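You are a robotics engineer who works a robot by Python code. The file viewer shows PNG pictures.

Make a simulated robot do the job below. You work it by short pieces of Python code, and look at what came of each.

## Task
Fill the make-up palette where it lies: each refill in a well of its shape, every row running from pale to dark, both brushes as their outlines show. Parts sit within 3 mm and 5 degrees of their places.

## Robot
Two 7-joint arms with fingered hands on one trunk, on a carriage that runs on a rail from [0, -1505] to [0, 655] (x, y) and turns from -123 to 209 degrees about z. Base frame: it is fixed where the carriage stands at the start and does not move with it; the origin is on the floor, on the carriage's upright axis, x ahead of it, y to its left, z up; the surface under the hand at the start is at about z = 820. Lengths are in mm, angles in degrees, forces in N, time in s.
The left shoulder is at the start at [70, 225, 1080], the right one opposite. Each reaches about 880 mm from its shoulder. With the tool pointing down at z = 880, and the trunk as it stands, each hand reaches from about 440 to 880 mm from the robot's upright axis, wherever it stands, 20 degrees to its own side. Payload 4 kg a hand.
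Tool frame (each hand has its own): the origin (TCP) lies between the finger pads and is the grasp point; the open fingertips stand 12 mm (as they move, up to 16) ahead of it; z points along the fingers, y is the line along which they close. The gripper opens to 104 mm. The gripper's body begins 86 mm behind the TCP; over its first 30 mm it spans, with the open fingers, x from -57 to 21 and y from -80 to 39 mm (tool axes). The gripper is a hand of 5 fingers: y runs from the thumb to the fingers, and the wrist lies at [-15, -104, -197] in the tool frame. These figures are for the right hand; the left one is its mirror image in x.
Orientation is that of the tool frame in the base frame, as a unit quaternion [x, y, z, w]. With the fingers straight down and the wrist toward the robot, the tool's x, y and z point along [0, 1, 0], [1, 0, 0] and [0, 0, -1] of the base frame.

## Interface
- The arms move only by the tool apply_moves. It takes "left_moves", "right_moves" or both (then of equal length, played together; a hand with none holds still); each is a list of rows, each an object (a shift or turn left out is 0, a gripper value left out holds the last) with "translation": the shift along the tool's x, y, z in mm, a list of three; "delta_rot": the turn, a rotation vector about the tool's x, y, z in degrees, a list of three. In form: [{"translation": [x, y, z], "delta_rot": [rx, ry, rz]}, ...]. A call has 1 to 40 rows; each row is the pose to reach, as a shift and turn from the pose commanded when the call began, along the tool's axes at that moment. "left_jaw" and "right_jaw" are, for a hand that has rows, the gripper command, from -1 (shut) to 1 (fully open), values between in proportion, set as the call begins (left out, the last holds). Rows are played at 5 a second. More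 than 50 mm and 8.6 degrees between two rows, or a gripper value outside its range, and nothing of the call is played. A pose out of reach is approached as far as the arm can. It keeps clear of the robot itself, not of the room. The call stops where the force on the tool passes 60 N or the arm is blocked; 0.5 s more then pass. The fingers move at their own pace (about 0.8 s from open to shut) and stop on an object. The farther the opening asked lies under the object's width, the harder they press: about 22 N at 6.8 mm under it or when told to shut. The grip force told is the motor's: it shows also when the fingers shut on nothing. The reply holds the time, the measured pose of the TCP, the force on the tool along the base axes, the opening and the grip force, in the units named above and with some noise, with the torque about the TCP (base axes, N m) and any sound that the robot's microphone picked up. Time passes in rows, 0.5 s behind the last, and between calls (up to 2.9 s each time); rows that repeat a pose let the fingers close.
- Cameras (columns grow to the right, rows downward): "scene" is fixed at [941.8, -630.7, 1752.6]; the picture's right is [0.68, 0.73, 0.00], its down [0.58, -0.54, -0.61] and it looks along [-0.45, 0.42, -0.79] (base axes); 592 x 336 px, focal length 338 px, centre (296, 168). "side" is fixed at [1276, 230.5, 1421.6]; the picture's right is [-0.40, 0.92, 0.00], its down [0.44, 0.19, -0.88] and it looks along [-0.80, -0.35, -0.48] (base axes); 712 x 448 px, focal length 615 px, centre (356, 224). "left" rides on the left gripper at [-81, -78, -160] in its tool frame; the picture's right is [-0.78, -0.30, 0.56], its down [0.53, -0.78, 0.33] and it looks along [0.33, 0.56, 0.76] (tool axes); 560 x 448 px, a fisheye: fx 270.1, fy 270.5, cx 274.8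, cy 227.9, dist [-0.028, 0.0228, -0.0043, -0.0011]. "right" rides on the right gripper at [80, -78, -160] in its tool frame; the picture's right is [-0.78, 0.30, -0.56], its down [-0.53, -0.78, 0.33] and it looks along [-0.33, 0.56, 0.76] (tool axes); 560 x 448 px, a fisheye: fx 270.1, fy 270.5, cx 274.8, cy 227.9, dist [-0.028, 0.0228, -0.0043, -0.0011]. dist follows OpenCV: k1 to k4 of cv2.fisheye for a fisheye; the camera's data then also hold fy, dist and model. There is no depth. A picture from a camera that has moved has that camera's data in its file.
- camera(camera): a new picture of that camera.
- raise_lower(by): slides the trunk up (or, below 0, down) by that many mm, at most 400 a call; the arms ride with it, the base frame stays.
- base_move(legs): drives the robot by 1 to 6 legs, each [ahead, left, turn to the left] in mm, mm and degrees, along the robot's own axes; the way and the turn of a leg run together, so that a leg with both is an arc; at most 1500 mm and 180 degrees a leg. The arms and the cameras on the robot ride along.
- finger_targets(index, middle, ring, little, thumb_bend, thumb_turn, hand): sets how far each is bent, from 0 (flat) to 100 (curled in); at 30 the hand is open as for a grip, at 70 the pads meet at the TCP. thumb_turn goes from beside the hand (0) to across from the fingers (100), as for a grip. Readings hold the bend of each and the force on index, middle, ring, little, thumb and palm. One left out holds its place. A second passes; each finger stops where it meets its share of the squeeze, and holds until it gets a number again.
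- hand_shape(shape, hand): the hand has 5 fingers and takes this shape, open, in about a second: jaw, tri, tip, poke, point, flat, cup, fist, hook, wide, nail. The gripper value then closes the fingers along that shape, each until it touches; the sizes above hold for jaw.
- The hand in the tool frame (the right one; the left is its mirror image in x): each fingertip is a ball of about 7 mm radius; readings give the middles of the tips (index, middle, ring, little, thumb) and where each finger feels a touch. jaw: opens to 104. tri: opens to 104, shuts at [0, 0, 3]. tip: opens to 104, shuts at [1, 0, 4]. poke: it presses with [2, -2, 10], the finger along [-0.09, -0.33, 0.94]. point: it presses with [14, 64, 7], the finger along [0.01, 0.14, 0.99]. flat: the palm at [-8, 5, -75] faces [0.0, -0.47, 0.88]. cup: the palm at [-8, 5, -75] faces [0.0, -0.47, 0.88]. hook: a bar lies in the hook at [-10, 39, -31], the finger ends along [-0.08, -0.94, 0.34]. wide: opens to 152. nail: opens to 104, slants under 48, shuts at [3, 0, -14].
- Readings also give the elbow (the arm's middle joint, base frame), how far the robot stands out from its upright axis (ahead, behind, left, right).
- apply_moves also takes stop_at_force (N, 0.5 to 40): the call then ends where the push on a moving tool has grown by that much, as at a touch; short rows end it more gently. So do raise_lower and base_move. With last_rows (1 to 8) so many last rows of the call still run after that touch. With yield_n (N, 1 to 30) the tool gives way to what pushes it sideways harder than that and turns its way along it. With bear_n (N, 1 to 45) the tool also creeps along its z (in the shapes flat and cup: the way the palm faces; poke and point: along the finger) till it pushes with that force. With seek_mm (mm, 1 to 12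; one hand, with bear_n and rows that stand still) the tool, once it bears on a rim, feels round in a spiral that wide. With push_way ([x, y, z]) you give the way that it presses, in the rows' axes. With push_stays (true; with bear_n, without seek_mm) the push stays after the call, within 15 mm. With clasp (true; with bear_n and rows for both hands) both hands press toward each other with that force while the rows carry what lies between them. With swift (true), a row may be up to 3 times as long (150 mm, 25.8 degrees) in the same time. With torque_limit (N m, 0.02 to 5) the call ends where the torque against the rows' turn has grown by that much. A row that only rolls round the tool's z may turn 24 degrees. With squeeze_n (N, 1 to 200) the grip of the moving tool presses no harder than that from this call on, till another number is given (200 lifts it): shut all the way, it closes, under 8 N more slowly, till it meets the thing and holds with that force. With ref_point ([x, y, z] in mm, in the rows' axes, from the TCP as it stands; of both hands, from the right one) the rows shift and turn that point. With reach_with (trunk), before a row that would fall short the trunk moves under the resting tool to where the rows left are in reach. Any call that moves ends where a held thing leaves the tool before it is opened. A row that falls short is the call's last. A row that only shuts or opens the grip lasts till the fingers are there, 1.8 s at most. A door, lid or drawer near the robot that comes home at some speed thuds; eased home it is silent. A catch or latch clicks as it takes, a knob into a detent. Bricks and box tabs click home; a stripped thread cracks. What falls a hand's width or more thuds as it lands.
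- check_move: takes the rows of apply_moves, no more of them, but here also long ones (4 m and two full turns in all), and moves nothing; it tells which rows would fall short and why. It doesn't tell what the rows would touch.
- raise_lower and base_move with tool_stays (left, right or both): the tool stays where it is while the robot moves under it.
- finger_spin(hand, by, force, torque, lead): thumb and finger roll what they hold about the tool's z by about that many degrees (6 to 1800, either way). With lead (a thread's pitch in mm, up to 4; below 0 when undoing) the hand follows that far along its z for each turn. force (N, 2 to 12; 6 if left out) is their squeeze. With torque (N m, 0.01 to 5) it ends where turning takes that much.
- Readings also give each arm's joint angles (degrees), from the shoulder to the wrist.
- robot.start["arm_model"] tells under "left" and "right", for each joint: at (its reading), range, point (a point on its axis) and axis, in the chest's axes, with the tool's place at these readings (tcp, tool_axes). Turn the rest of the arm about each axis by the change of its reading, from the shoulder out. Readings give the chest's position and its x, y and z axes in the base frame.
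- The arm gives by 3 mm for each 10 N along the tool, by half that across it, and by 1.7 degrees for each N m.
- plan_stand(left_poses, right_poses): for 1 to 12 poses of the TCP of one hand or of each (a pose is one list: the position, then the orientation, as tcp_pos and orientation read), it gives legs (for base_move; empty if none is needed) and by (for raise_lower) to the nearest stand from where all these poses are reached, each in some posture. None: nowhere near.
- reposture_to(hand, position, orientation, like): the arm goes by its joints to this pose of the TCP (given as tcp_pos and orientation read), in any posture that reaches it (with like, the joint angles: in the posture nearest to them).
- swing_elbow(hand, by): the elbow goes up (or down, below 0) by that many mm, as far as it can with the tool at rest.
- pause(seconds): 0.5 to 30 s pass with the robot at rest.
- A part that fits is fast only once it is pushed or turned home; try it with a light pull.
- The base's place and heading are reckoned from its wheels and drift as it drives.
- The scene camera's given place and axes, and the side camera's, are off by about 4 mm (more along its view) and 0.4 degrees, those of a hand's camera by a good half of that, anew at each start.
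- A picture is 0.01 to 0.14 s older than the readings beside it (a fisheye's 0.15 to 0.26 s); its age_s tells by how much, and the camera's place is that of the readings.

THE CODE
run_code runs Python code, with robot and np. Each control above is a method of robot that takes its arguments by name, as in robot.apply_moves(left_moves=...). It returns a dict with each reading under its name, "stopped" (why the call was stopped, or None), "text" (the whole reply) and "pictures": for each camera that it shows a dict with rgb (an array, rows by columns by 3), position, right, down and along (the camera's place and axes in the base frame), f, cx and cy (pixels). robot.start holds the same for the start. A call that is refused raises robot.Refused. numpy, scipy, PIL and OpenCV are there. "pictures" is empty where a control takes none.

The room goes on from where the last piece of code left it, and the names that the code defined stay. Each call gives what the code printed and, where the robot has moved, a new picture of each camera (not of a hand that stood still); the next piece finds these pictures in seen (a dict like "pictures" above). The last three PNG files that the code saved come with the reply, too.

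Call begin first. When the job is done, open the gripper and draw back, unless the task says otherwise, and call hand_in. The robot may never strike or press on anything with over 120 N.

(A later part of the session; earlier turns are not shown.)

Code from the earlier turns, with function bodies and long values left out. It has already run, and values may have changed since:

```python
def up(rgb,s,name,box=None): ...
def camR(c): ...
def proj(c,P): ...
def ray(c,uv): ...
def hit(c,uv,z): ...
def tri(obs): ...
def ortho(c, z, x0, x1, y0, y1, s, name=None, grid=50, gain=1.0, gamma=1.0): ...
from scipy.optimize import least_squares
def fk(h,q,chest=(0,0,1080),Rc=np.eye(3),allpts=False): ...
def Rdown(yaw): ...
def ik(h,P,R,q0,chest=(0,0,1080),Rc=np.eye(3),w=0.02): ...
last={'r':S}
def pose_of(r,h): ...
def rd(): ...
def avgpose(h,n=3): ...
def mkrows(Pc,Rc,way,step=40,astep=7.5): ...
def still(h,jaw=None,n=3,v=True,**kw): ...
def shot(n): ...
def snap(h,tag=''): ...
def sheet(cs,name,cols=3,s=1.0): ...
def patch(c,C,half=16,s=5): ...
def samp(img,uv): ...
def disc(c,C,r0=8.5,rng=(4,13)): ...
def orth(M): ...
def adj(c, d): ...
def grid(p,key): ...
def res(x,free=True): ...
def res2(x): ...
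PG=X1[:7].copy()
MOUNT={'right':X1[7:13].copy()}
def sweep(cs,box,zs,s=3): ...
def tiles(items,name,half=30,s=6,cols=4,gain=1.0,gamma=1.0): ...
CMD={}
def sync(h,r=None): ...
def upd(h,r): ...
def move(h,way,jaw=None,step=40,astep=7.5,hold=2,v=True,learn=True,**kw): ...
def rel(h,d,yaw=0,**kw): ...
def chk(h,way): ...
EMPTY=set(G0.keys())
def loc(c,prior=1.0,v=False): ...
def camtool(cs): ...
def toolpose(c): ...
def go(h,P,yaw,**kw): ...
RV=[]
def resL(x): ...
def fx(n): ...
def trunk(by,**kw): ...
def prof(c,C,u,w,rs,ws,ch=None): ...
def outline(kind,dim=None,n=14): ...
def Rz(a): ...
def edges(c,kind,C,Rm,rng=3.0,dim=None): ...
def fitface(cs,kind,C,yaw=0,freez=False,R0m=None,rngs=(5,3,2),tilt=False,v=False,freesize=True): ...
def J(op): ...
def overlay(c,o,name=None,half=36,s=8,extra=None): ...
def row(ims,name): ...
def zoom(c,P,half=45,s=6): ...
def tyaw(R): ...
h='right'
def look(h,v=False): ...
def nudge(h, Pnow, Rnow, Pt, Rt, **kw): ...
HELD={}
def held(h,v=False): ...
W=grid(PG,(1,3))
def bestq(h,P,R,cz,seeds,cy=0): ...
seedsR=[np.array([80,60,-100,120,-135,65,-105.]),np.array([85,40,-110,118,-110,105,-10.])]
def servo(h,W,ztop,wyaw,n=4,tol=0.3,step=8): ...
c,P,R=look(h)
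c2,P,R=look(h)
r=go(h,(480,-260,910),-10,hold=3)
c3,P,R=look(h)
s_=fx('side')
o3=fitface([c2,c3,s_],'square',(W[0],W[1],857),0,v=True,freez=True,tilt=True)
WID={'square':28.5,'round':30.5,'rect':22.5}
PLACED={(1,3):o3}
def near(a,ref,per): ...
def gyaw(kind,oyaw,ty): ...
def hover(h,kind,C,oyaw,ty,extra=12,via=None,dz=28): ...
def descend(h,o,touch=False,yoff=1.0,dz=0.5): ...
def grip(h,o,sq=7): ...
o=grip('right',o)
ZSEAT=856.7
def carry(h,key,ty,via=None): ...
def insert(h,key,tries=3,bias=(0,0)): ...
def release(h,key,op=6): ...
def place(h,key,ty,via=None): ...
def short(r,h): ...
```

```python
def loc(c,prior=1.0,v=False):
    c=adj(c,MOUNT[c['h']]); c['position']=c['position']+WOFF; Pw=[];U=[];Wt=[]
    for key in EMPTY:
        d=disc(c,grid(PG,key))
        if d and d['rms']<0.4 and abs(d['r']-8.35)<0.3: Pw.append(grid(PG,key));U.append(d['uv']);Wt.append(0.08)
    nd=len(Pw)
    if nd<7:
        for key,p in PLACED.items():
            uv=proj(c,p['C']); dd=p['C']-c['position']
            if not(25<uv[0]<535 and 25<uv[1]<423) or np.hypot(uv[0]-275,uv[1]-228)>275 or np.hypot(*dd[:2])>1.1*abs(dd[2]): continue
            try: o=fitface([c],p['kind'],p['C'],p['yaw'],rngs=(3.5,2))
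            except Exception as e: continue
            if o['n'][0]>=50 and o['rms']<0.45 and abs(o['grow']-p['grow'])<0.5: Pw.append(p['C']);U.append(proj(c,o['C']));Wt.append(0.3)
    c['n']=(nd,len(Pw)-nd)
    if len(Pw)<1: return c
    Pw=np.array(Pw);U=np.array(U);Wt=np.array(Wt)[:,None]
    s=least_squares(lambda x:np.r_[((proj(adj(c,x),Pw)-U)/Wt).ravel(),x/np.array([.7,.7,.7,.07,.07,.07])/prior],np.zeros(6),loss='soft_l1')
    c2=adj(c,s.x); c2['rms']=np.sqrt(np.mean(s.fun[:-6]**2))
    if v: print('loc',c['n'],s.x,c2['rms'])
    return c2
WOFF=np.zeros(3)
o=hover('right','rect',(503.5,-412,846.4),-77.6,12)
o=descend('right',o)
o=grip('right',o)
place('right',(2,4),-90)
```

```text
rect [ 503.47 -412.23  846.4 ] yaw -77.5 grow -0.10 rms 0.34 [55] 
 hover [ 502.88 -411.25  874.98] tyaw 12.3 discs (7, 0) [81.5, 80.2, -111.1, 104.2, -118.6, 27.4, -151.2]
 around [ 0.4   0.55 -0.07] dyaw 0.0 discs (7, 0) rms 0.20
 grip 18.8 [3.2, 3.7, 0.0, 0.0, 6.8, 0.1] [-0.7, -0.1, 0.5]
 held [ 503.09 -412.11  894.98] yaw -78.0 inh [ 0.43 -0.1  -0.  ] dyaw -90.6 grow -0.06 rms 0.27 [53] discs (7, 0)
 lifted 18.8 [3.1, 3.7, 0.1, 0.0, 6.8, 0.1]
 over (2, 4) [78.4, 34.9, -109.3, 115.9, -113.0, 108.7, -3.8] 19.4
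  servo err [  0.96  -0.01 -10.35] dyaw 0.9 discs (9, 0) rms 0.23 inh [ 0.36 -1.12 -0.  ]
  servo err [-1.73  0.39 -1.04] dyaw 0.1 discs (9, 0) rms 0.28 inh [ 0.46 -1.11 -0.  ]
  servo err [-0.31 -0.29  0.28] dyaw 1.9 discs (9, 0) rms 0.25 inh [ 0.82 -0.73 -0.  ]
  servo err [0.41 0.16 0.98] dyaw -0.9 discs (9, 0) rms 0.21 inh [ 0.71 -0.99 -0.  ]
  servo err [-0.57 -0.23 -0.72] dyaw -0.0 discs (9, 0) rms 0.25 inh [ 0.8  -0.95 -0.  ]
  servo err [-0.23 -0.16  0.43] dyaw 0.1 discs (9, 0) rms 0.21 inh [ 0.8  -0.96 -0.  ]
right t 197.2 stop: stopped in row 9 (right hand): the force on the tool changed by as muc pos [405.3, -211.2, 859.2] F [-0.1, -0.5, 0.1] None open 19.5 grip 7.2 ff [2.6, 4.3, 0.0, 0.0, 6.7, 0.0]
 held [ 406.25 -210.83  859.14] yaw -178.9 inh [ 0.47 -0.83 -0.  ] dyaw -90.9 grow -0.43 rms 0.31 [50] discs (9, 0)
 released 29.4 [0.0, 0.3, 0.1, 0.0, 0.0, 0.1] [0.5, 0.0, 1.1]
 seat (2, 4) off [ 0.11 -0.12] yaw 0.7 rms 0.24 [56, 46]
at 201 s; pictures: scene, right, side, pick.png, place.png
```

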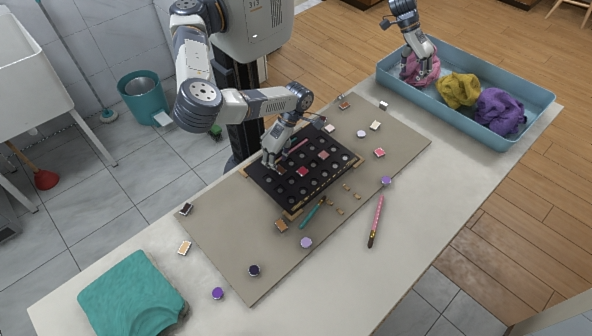

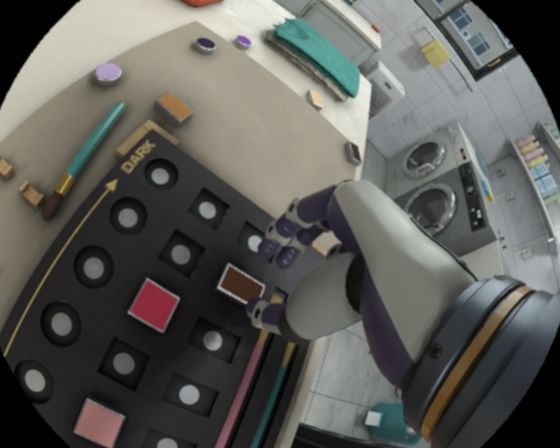

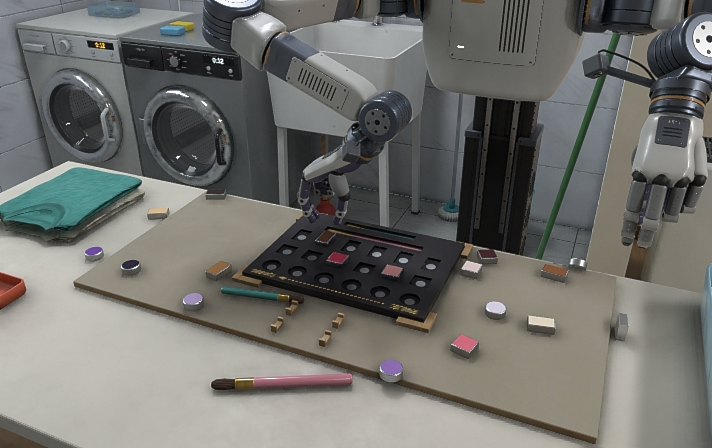

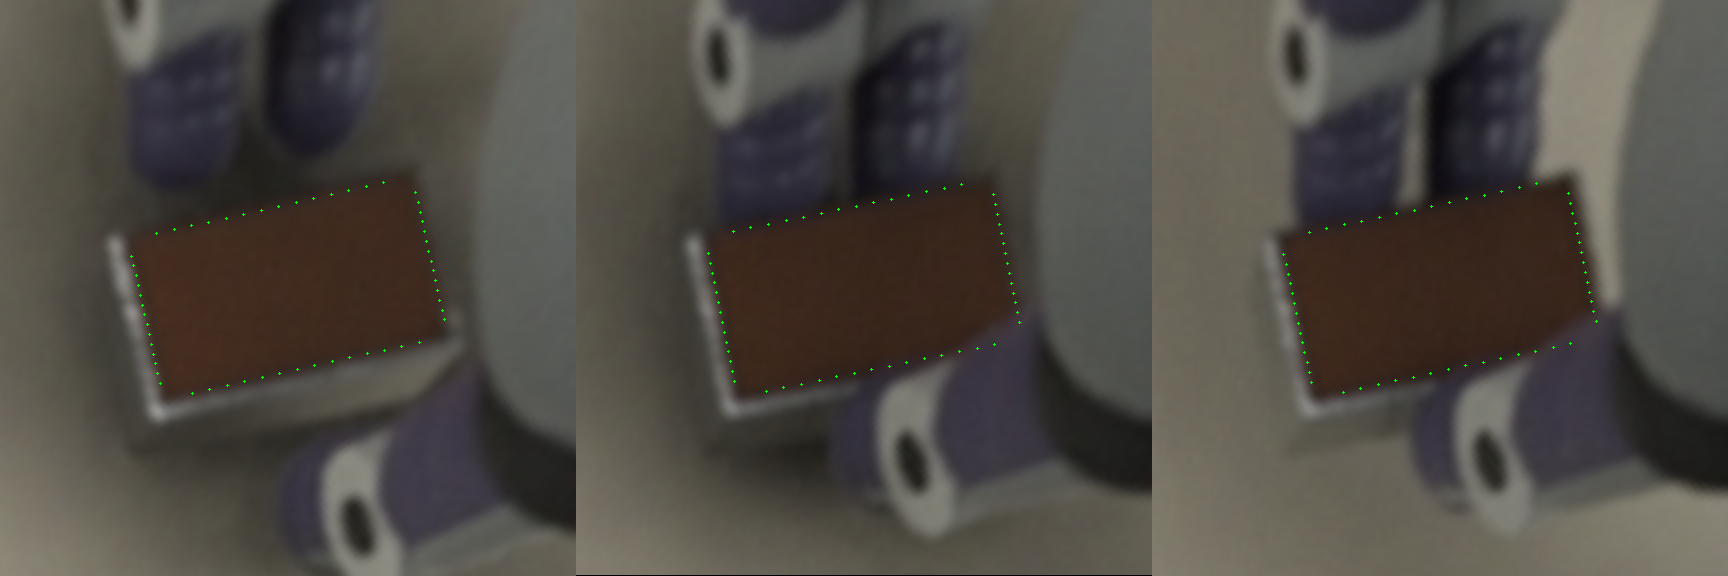

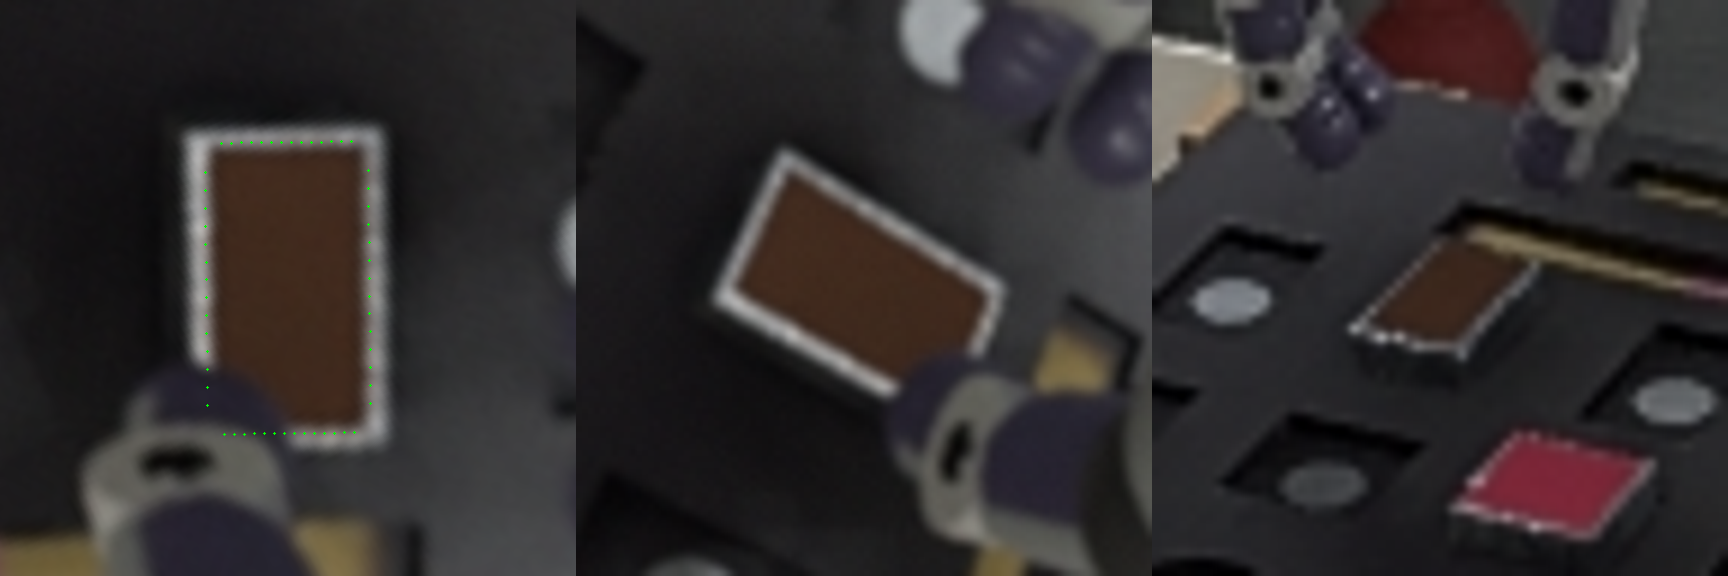

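```python
o=hover('right','rect',(558.1,-339.7,846.4),-7.6,-97,extra=8)
o=descend('right',o,yoff=-1.5)
o=grip('right',o)
place('right',(2,2),-90)
```

```text
rect [ 558.23 -340.12  846.4 ] yaw -7.9 grow -0.28 rms 0.28 [50] 
 hover [ 557.72 -340.54  874.28] tyaw -97.8 discs (3, 0) [89.1, 38.7, -118.1, 85.0, -108.9, 92.3, -31.2]
 around [ 0.06 -1.01  0.48] dyaw -0.0 discs (3, 0) rms 0.16
 grip 20.2 [3.2, 3.3, 0.0, 0.1, 6.5, 0.0] [0.4, -0.3, -0.6]
 held [ 557.63 -343.01  893.32] yaw -5.9 inh [-0.28 -0.15  0.52] dyaw 91.9 grow -0.05 rms 0.25 [54] discs (3, 0)
 lifted 19.4 [3.4, 3.3, 0.0, 0.1, 6.7, 0.0]
 over (2, 2) [88.5, 13.5, -119.5, 107.0, -97.3, 98.9, 5.8] 19.3
  servo err [-1.41  0.62 -9.69] dyaw -1.0 discs (13, 0) rms 0.23 inh [0.03 0.06 0.52]
  servo err [ 0.55  0.31 -0.53] dyaw -0.2 discs (13, 0) rms 0.24 inh [-0.65  0.11  0.52]
  servo err [ 0.7  -0.02 -0.45] dyaw -0.3 discs (13, 0) rms 0.26 inh [-0.61  0.16  0.52]
  servo err [-0.8  -0.63 -0.59] dyaw 1.3 discs (13, 0) rms 0.25 inh [-0.1   0.15  0.52]
  servo err [0.48 0.36 0.44] dyaw 0.2 discs (12, 0) rms 0.20 inh [-0.09  0.12  0.52]
  servo err [0.31 0.4  0.46] dyaw -0.2 discs (12, 0) rms 0.29 inh [-0.04  0.18  0.52]
right t 220.0 stop: stopped in row 10 (right hand): the force on the tool changed by as mu pos [405.2, -110.0, 860.0] F [0.2, -0.1, -0.6] None open 18.3 grip 7.1 ff [3.7, 2.8, 0.0, 0.0, 6.6, 0.1]
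 held [ 406.21 -110.55  858.96] yaw 0.6 inh [-0.12  0.3   0.52] dyaw 90.6 grow -0.16 rms 0.30 [54] discs (12, 0)
 released 26.9 [0.1, 0.1, 0.0, 0.0, 0.2, 0.0] [0.6, -0.5, 0.9]
 seat (2, 2) off [0.01 0.57] yaw 0.2 rms 0.22 [56, 44]
at 224 s; pictures: scene, right, side, pick.png, place.png
```

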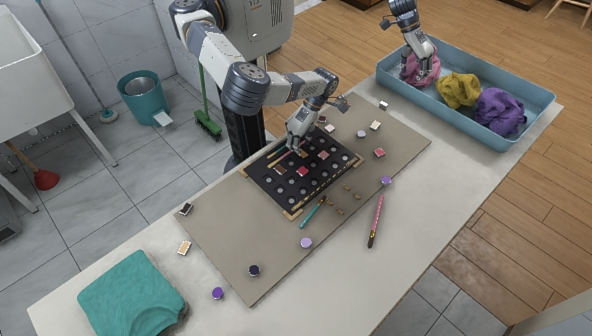

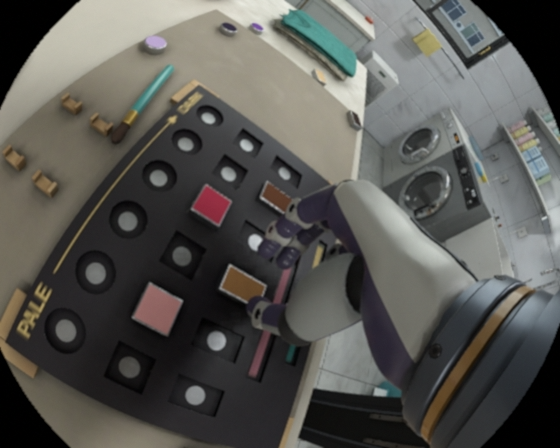

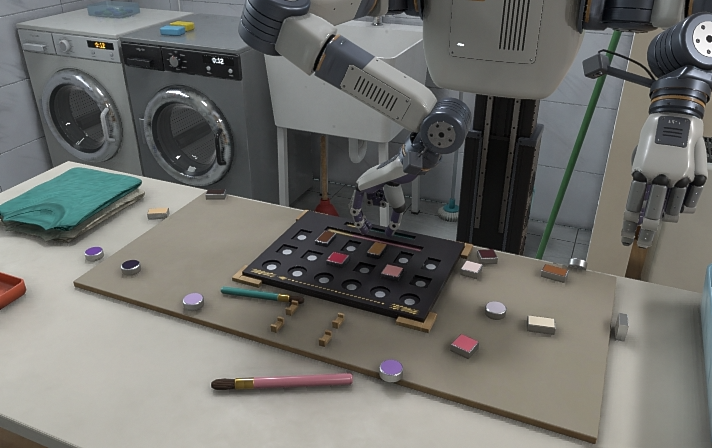

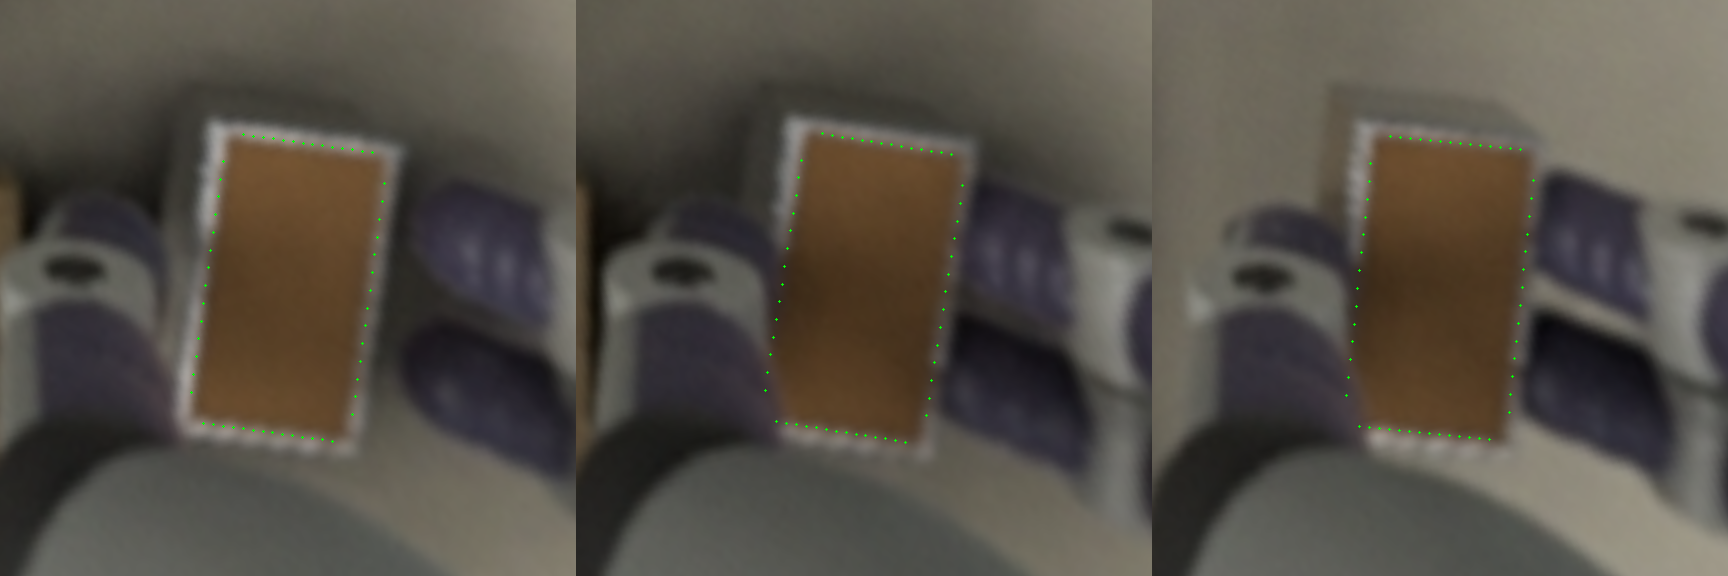

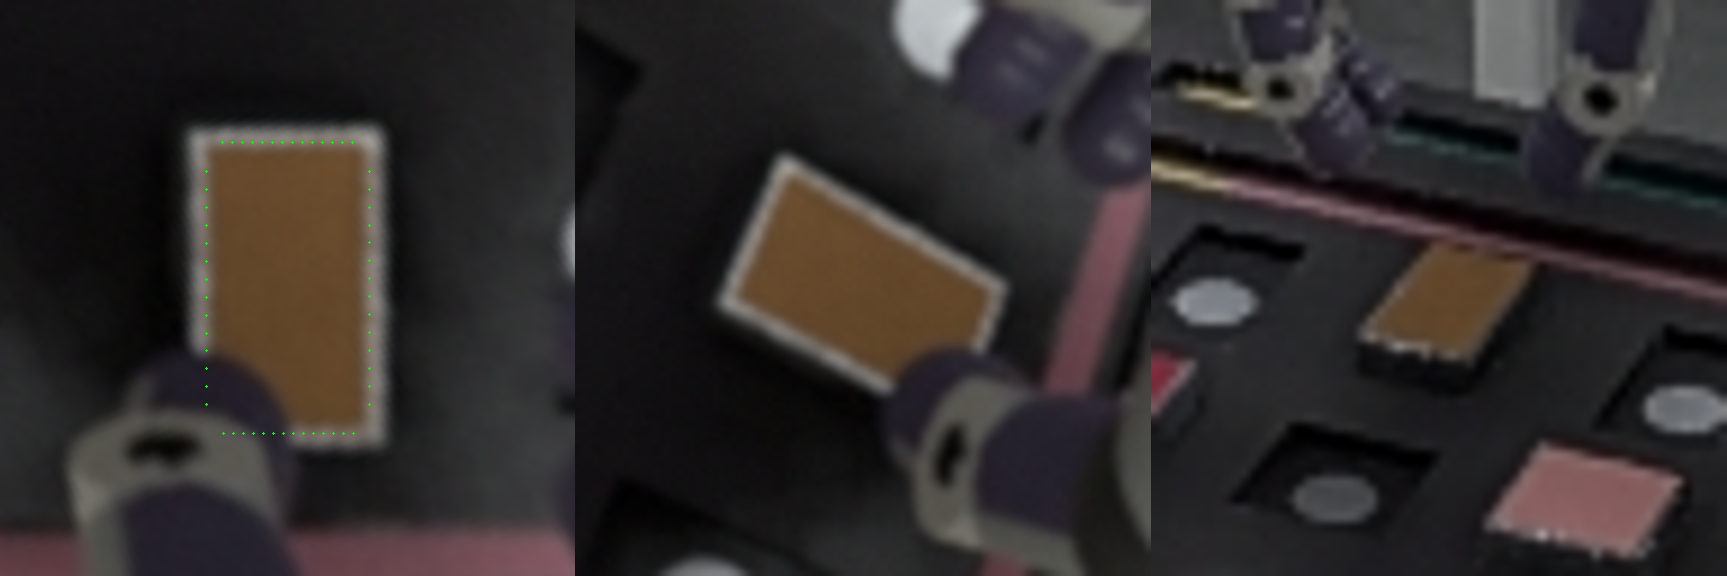

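```python
o=fitface([RV[3],RV[4]],'rect',(312,-517,846.4),-66,v=True,rngs=(7,4,2))
o=hover('right','rect',o['C'],o['yaw'],24,via=[((460,-350,900),Rdown(-40)),((420,-480,900),Rdown(5))])
o=descend('right',o,yoff=0.5)
o=grip('right',o)
place('right',(2,5),-90,via=[((420,-480,900),Rdown(0)),((440,-350,900),Rdown(-50))])
```

```text
rect [ 312.34 -516.53  846.4 ] yaw -65.6 grow -0.29 rms 0.37 [56, 56] 
Traceback (most recent call last):
  File "code34", line 3, in <module>
    o=hover('right','rect',o['C'],o['yaw'],24,via=[((460,-350,900),Rdown(-40)),((420,-480,900),Rdown(5))])
  File "code30", line 14, in hover
    if not t.startswith('every'): raise Exception(t)
                                  ^^^^^^^^^^^^^^^^^^
Exception: right hand would fall short: row 3 (row 3: joint 7 at its end (1 is at the shoulder); short by 83.0 mm and 14.0 degrees; another posture of the arm reaches the last pose; with reach_with the robot looks for a place from which the rows are in reach)
at 224 s; pictures: scene, side
```

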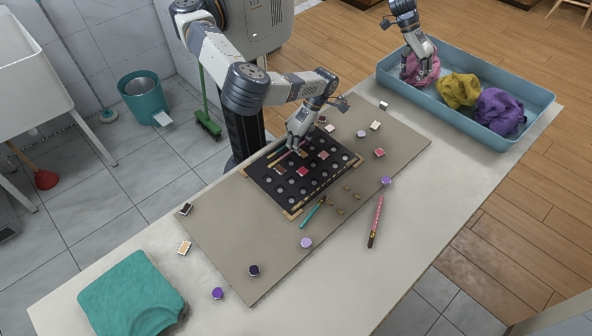

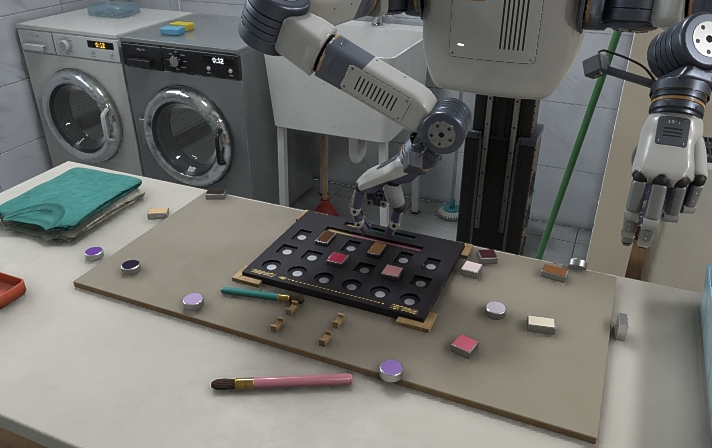

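```python
print(chk('right',[((440,-350,900),Rdown(-100)),((380,-480,900),Rdown(-135)),((312,-517,895),Rdown(-155.6)),((312,-517,846),Rdown(-155.6))]))
print(chk('right',[((440,-350,900),Rdown(-100)),((420,-480,900),Rdown(-135)),((417,-590,895),Rdown(-150)),((417,-590,834),Rdown(-150))]))
print(bestq('right',np.array([312,-517,846]),Rdown(-155.6),1238,seedsR),bestq('right',np.array([417,-590,834]),Rdown(-150),1238,seedsR))
```

```text
every row is in reach
every row is in reach
(np.float64(20.230398995171214), array([  80.53,   79.28, -114.06,  101.15,  -98.95,   94.77,    0.46])) (np.float64(23.696376098516737), array([  80.17,   64.56, -114.53,   70.08,  -97.18,   91.3 ,  -21.57]))
at 224 s; pictures: scene, side
```

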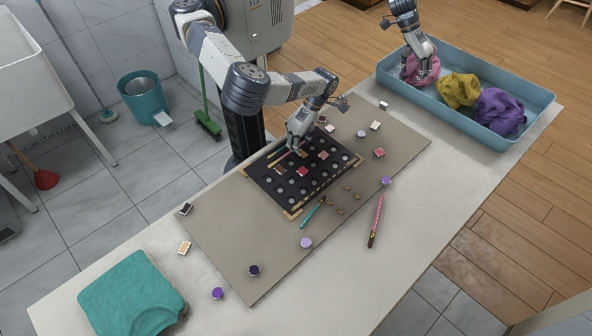

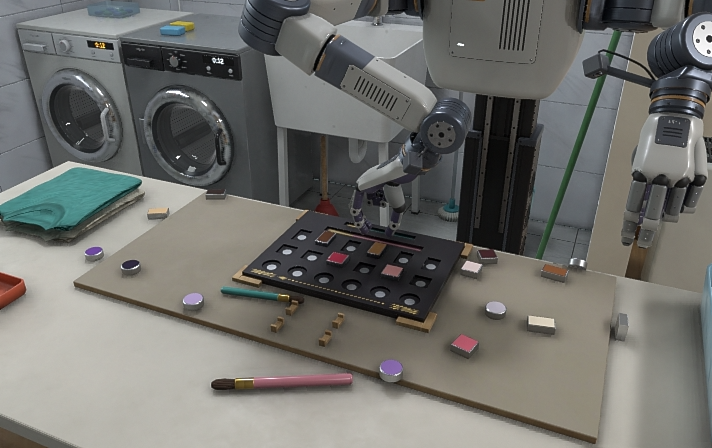

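```python
o=hover('right','rect',(312.3,-516.5,846.4),-65.6,-155,via=[((440,-350,900),Rdown(-100)),((380,-480,900),Rdown(-135))])
o=descend('right',o,yoff=0.3)
o=grip('right',o)
place('right',(2,5),-90,via=[((380,-480,900),Rdown(-135)),((420,-350,900),Rdown(-105))])
```

```text
rect [ 312.65 -515.89  846.4 ] yaw -64.9 grow -0.17 rms 0.34 [49] 
 hover [ 313.21 -517.67  876.33] tyaw -155.6 discs (0, 0) [94.0, 79.8, -125.7, 103.0, -96.9, 95.9, 0.6]
 around [-0.57  0.55 -0.14] dyaw -0.9 discs (0, 0) rms 0.34
 grip 18.7 [4.1, 2.7, 0.0, 0.0, 6.7, 0.1] [0.4, -0.5, 0.2]
 held [ 315.98 -513.98  895.42] yaw -64.9 inh [-1.27 -2.29 -0.06] dyaw 89.9 grow 0.22 rms 0.38 [51] discs (0, 0)
 lifted 18.7 [4.0, 2.5, 0.0, 0.0, 6.6, 0.1]
 over (2, 5) [87.1, 41.0, -120.5, 118.3, -113.3, 100.1, -6.9] 19.3
  servo err [-0.54  1.36 -9.9 ] dyaw 0.3 discs (6, 2) rms 0.27 inh [-0.5  -1.82 -0.06]
  servo err [ 0.98 -0.2  -0.22] dyaw -0.1 discs (6, 2) rms 0.27 inh [-0.57 -1.83 -0.06]
  servo err [ 0.71  0.59 -0.1 ] dyaw -2.2 discs (6, 2) rms 0.26 inh [-1.03 -1.76 -0.06]
  servo err [-0.55 -0.19  0.16] dyaw 1.1 discs (6, 2) rms 0.27 inh [-0.74 -1.9  -0.06]
  servo err [-0.54 -0.52 -0.18] dyaw 0.1 discs (6, 2) rms 0.24 inh [-0.63 -1.84 -0.06]
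  servo err [-0.1   0.5  -0.17] dyaw 0.4 discs (6, 2) rms 0.20 inh [-0.61 -1.84 -0.06]
right t 245.3 stop: stopped in row 11 (right hand): the force on the tool changed by as mu pos [407.0, -261.7, 859.2] F [0.1, 0.3, 0.3] None open 19.2 grip 6.8 ff [4.4, 2.7, 0.0, 0.0, 7.3, 0.0]
 held [ 407.01 -260.73  859.16] yaw -0.2 inh [-0.61 -1.81 -0.06] dyaw 90.7 grow -0.37 rms 0.28 [52] discs (6, 2)
 released 29.3 [0.0, 0.0, 0.1, 0.0, 0.1, 0.0] [0.6, -0.6, 0.0]
 seat (2, 5) off [ 0.36 -0.  ] yaw 0.0 rms 0.15 [56, 44]
at 249 s; pictures: scene, right, side, pick.png, place.png
```

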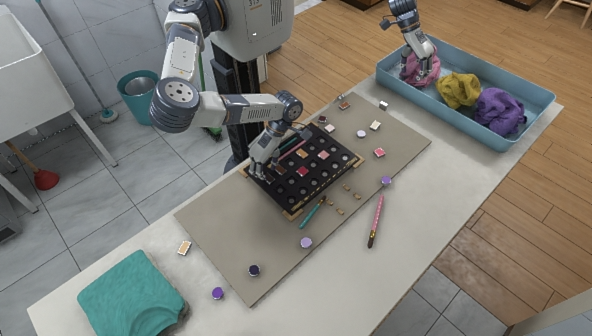

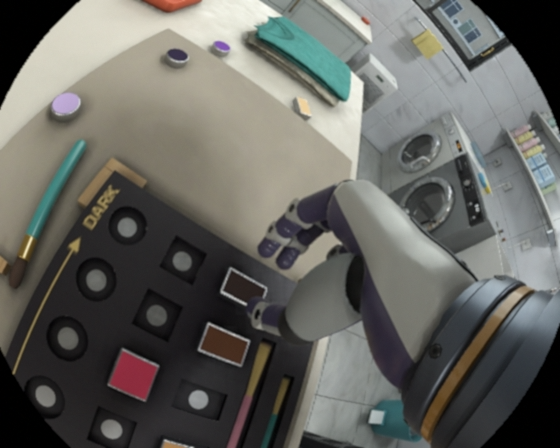

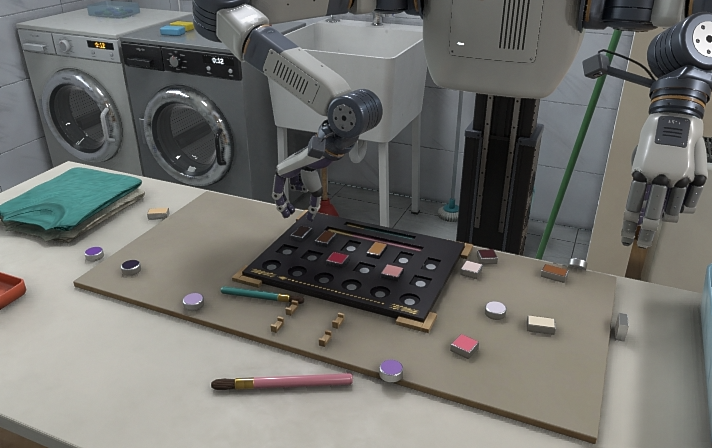

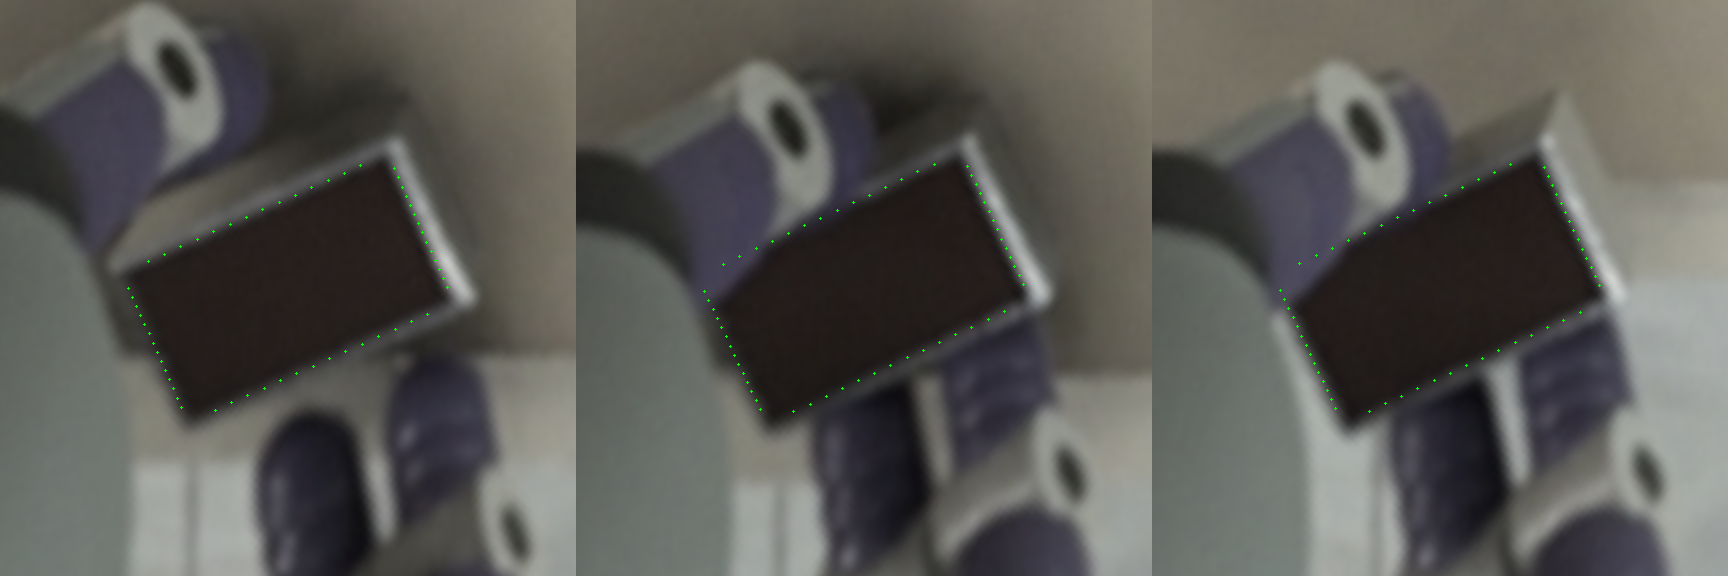

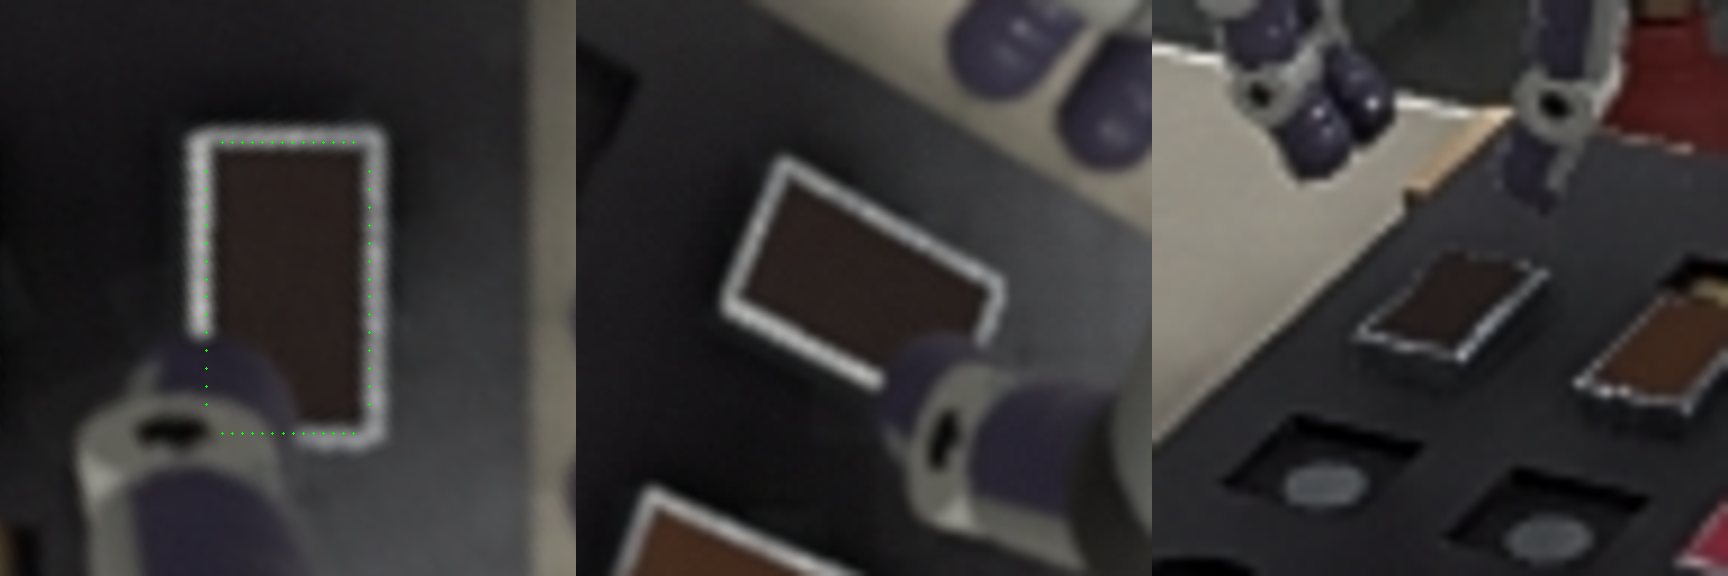

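```python
o=fitface([RV[2],RV[3]],'rect',(417,-590,834.4),-60,v=True,rngs=(7,4,2))
o=hover('right','rect',o['C'],o['yaw'],-150,via=[((440,-350,900),Rdown(-100)),((420,-480,900),Rdown(-135))])
o=descend('right',o,yoff=0.0)
o=grip('right',o)
place('right',(2,1),-90,via=[((420,-480,900),Rdown(-135)),((420,-300,900),Rdown(-100))])
```

```text
rect [ 414.52 -589.05  834.4 ] yaw -60.7 grow 0.19 rms 0.70 [56, 56] 
rect [ 413.56 -587.9   834.4 ] yaw -60.2 grow 0.01 rms 0.38 [52] 
 hover [ 414.85 -589.81  862.83] tyaw -150.4 discs (0, 0) [85.7, 65.6, -119.2, 72.5, -95.6, 92.4, -21.0]
 around [0.26 0.05 0.85] dyaw -0.3 discs (0, 0) rms 0.17
 grip 19.5 [4.0, 2.5, 0.1, 0.0, 6.3, 0.0] [-0.1, 0.4, 0.1]
 held [ 416.08 -588.18  894.94] yaw -58.6 inh [ 0.87 -1.27  1.02] dyaw 91.7 grow 0.06 rms 0.31 [54] discs (0, 0)
 lifted 18.5 [4.2, 2.1, 0.0, 0.1, 6.4, 0.1]
 over (2, 1) [86.3, 6.4, -116.2, 101.0, -95.0, 101.5, 7.1] 18.4
  servo err [-0.47  0.94 -6.99] dyaw -3.9 discs (12, 0) rms 0.32 inh [ 1.09 -0.79  1.02]
  servo err [0.38 1.25 0.12] dyaw -0.4 discs (12, 0) rms 0.43 inh [ 0.88 -0.44  1.02]
  servo err [ 0.26 -0.24  0.08] dyaw -1.3 discs (12, 0) rms 0.38 inh [ 0.83 -0.14  1.02]
  servo err [ 0.37 -0.15  0.11] dyaw 0.2 discs (11, 0) rms 0.44 inh [ 0.94 -0.2   1.02]
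  servo err [-0.13  0.59 -0.73] dyaw -0.1 discs (12, 0) rms 0.39 inh [ 0.82 -0.4   1.02]
  servo err [-0.31 -1.19  0.35] dyaw -0.1 discs (12, 0) rms 0.36 inh [ 0.84 -0.41  1.02]
right t 270.4 stop: stopped in row 8 (right hand): the force on the tool changed by as muc pos [405.9, -58.8, 861.3] F [0.7, -0.7, 0.3] None open 17.0 grip 7.2 ff [5.2, 0.9, 0.1, 0.0, 5.9, 0.0]
 held [405.53 -59.31 860.77] yaw -0.7 inh [ 0.64 -0.16  1.02] dyaw 94.7 grow 0.02 rms 0.43 [54] discs (10, 0)
 not in; err [-0.36  1.27 17.28] [0.7, -0.7, 0.3] [5.2, 0.9, 0.1, 0.0, 5.9, 0.0]
  servo err [ 0.3  -1.37  1.35] dyaw 0.0 discs (10, 0) rms 0.36 inh [ 0.78 -0.26  1.02]
  servo err [ 0.22 -0.28 -0.57] dyaw 0.8 discs (11, 0) rms 0.43 inh [ 0.63 -0.67  1.02]
  servo err [-0.6   0.6   0.45] dyaw -1.2 discs (11, 0) rms 0.38 inh [ 0.71 -0.53  1.02]
  servo err [ 0.31 -0.1  -0.38] dyaw 0.6 discs (12, 0) rms 0.40 inh [ 0.68 -0.52  1.02]
right t 276.0 stop: stopped in row 10 (right hand): the force on the tool changed by as mu pos [406.9, -59.6, 860.5] F [0.1, -0.7, -1.4] None open 17.7 grip 6.6 ff [5.7, 1.2, 0.1, 0.0, 6.2, 0.0]
 held [406.15 -60.45 859.56] yaw -0.1 inh [ 0.56 -0.45  1.02] dyaw 95.6 grow -0.02 rms 0.43 [55] discs (11, 0)
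 released 29.7 [0.0, 0.1, 0.1, 0.0, 0.0, 0.0] [0.1, -0.1, 0.1]
 seat (2, 1) off [0.42 0.3 ] yaw -0.4 rms 0.24 [56, 47]
at 280 s; pictures: scene, right, side, pick.png, place.png
```

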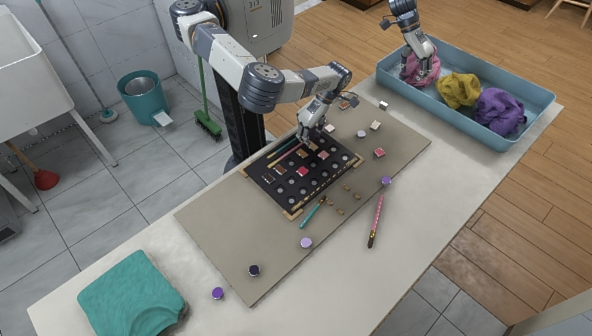

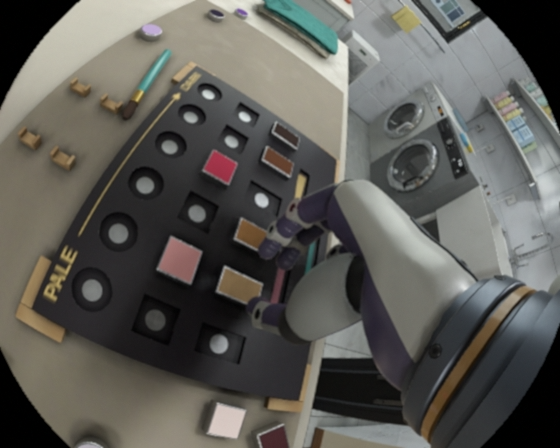

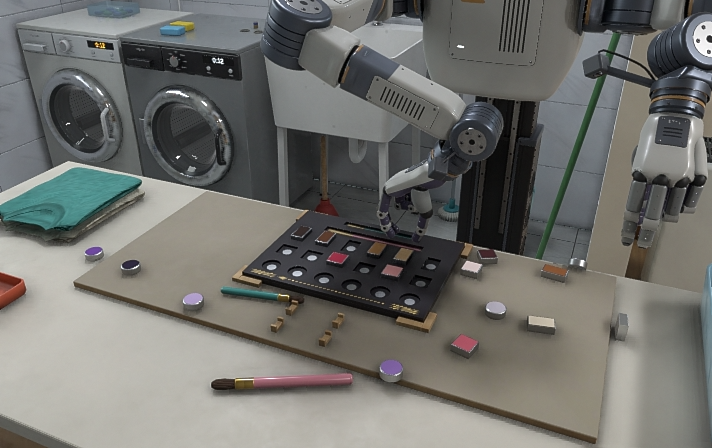

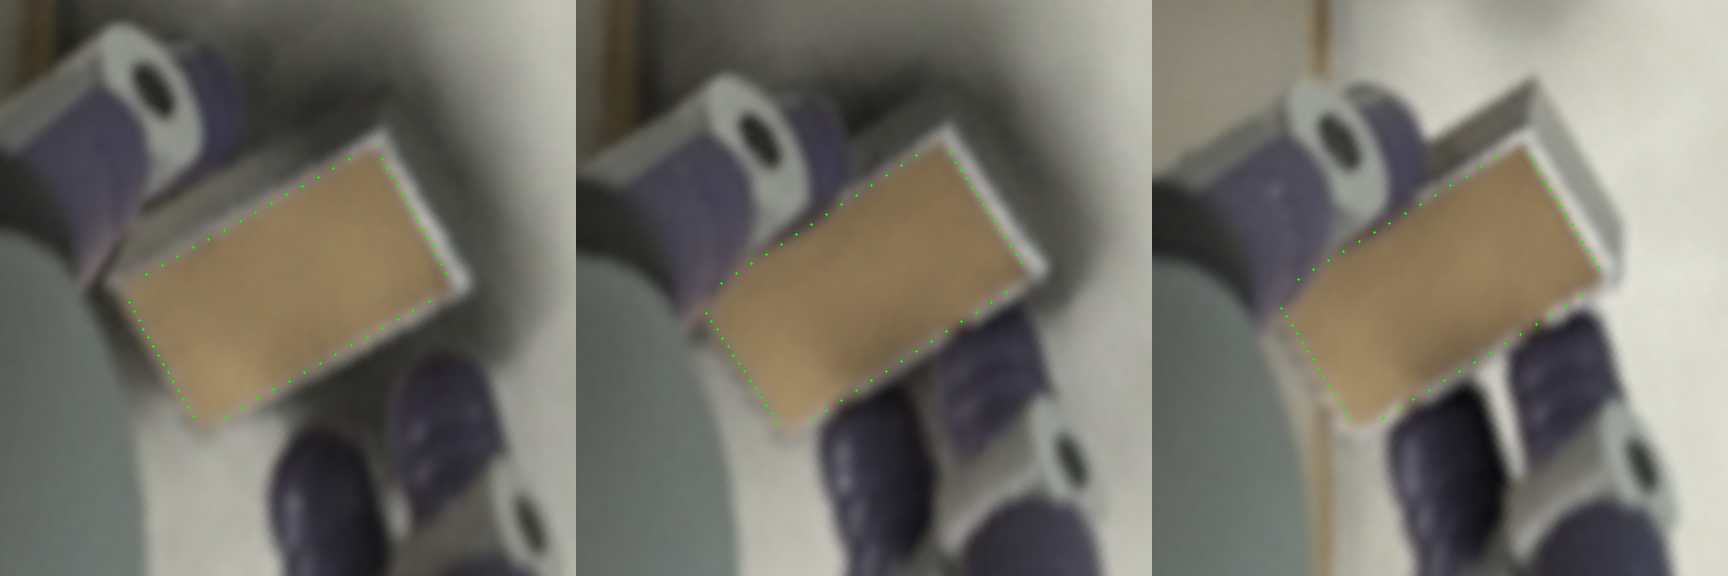

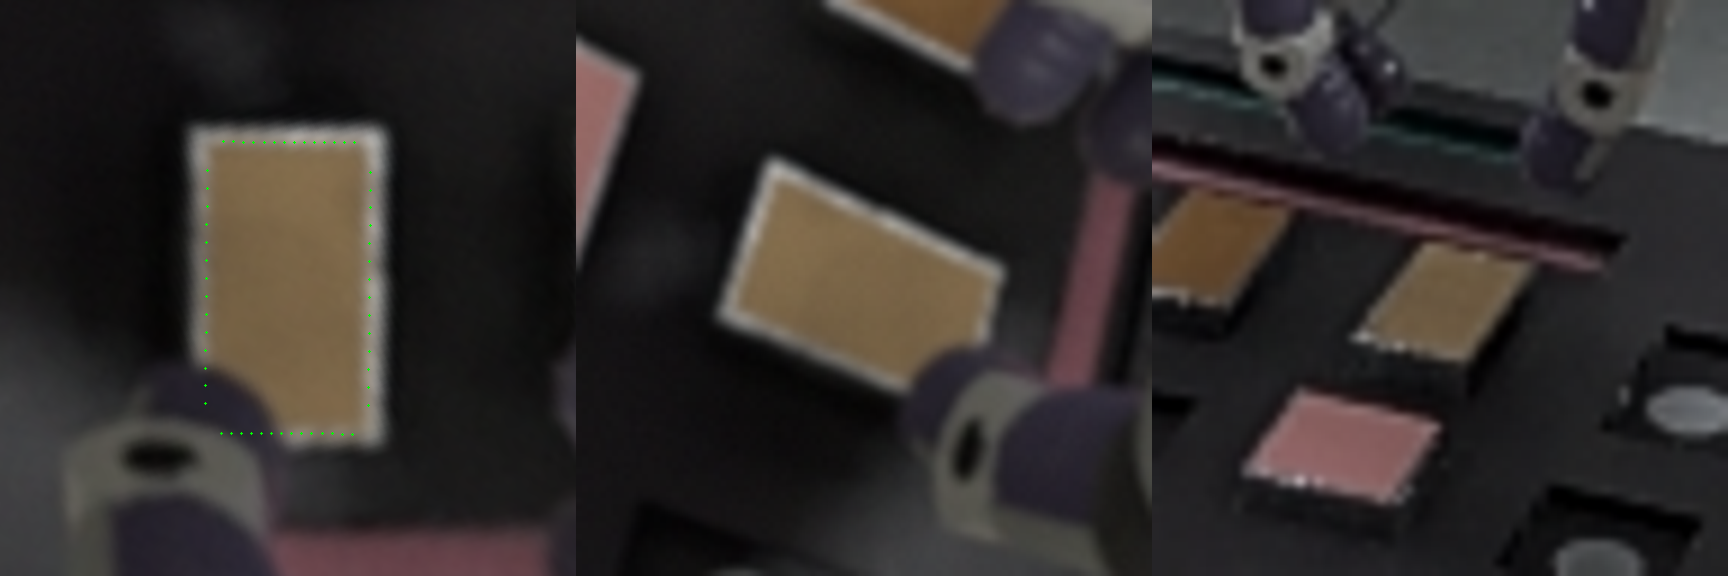

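```python
o=hover('right','round',(649.1,-324.7,846.4),0,-30,via=[((500,-200,900),Rdown(-60))])
o=descend('right',o,yoff=0.0,dz=-0.3)
o=grip('right',o)
place('right',(0,1),0)
```

```text
resync right [-4.6 -0.2  0. ] [ 0.06 -0.1  -0.16]
round [ 648.67 -325.42  846.4 ] yaw 0.0 grow 0.44 rms 0.30 [56] 
 hover [ 650.12 -325.62  875.18] tyaw -30.0 discs (0, 0) [92.2, 43.1, -123.9, 84.8, -129.9, 53.0, -83.7]
 around [-0.74 -0.53 -0.7 ] dyaw 0.0 discs (0, 0) rms 0.22
 grip 27.4 [1.4, 3.2, 0.0, 0.1, 4.4, 0.0] [0.8, 0.6, 0.6]
 held [ 650.8  -325.07  895.67] yaw 0.1 inh [-0.48  0.67 -0.64] dyaw 0.0 grow 0.31 rms 0.35 [54] discs (0, 0)
 lifted 27.6 [1.3, 3.2, 0.0, 0.0, 4.4, 0.0]
 over (0, 1) [90.1, 24.7, -121.3, 110.3, -142.7, 66.6, -72.6] 26.1
  servo err [ 0.47  0.85 -9.98] dyaw 0.0 discs (8, 0) rms 0.30 inh [-0.54  0.41 -0.64]
  servo err [-0.51 -1.3  -0.38] dyaw 0.0 discs (6, 2) rms 0.38 inh [-0.04  0.37 -0.64]
  servo err [ 0.19 -0.39 -0.42] dyaw 0.0 discs (6, 3) rms 0.34 inh [-0.01  0.53 -0.64]
  servo err [ 0.4  -0.32 -0.1 ] dyaw 0.0 discs (6, 3) rms 0.36 inh [-0.1   0.34 -0.64]
  servo err [-0.51  0.91  0.25] dyaw 0.0 discs (6, 2) rms 0.34 inh [-0.4   0.69 -0.64]
  servo err [-0.01 -0.36  0.67] dyaw 0.0 discs (5, 2) rms 0.40 inh [-0.39  0.54 -0.64]
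right t 300.6 stop: stopped in row 10 (right hand): the force on the tool changed by as mu pos [516.2, -59.0, 858.8] F [-0.6, -0.6, 0.9] None open 26.9 grip 4.8 ff [1.3, 3.5, 0.0, 0.0, 5.4, 0.1]
 held [516.13 -59.95 859.23] yaw -0.0 inh [-0.46  0.6  -0.64] dyaw 0.0 grow 0.33 rms 0.31 [54] discs (5, 1)
 released 35.8 [0.1, 0.3, 0.0, 0.1, 0.4, 0.0] [0.4, -0.3, 0.3]
 seat (0, 1) off [-0.33  0.6 ] yaw 0.2 rms 0.27 [56, 56]
at 305 s; pictures: scene, right, side, pick.png, place.png
```

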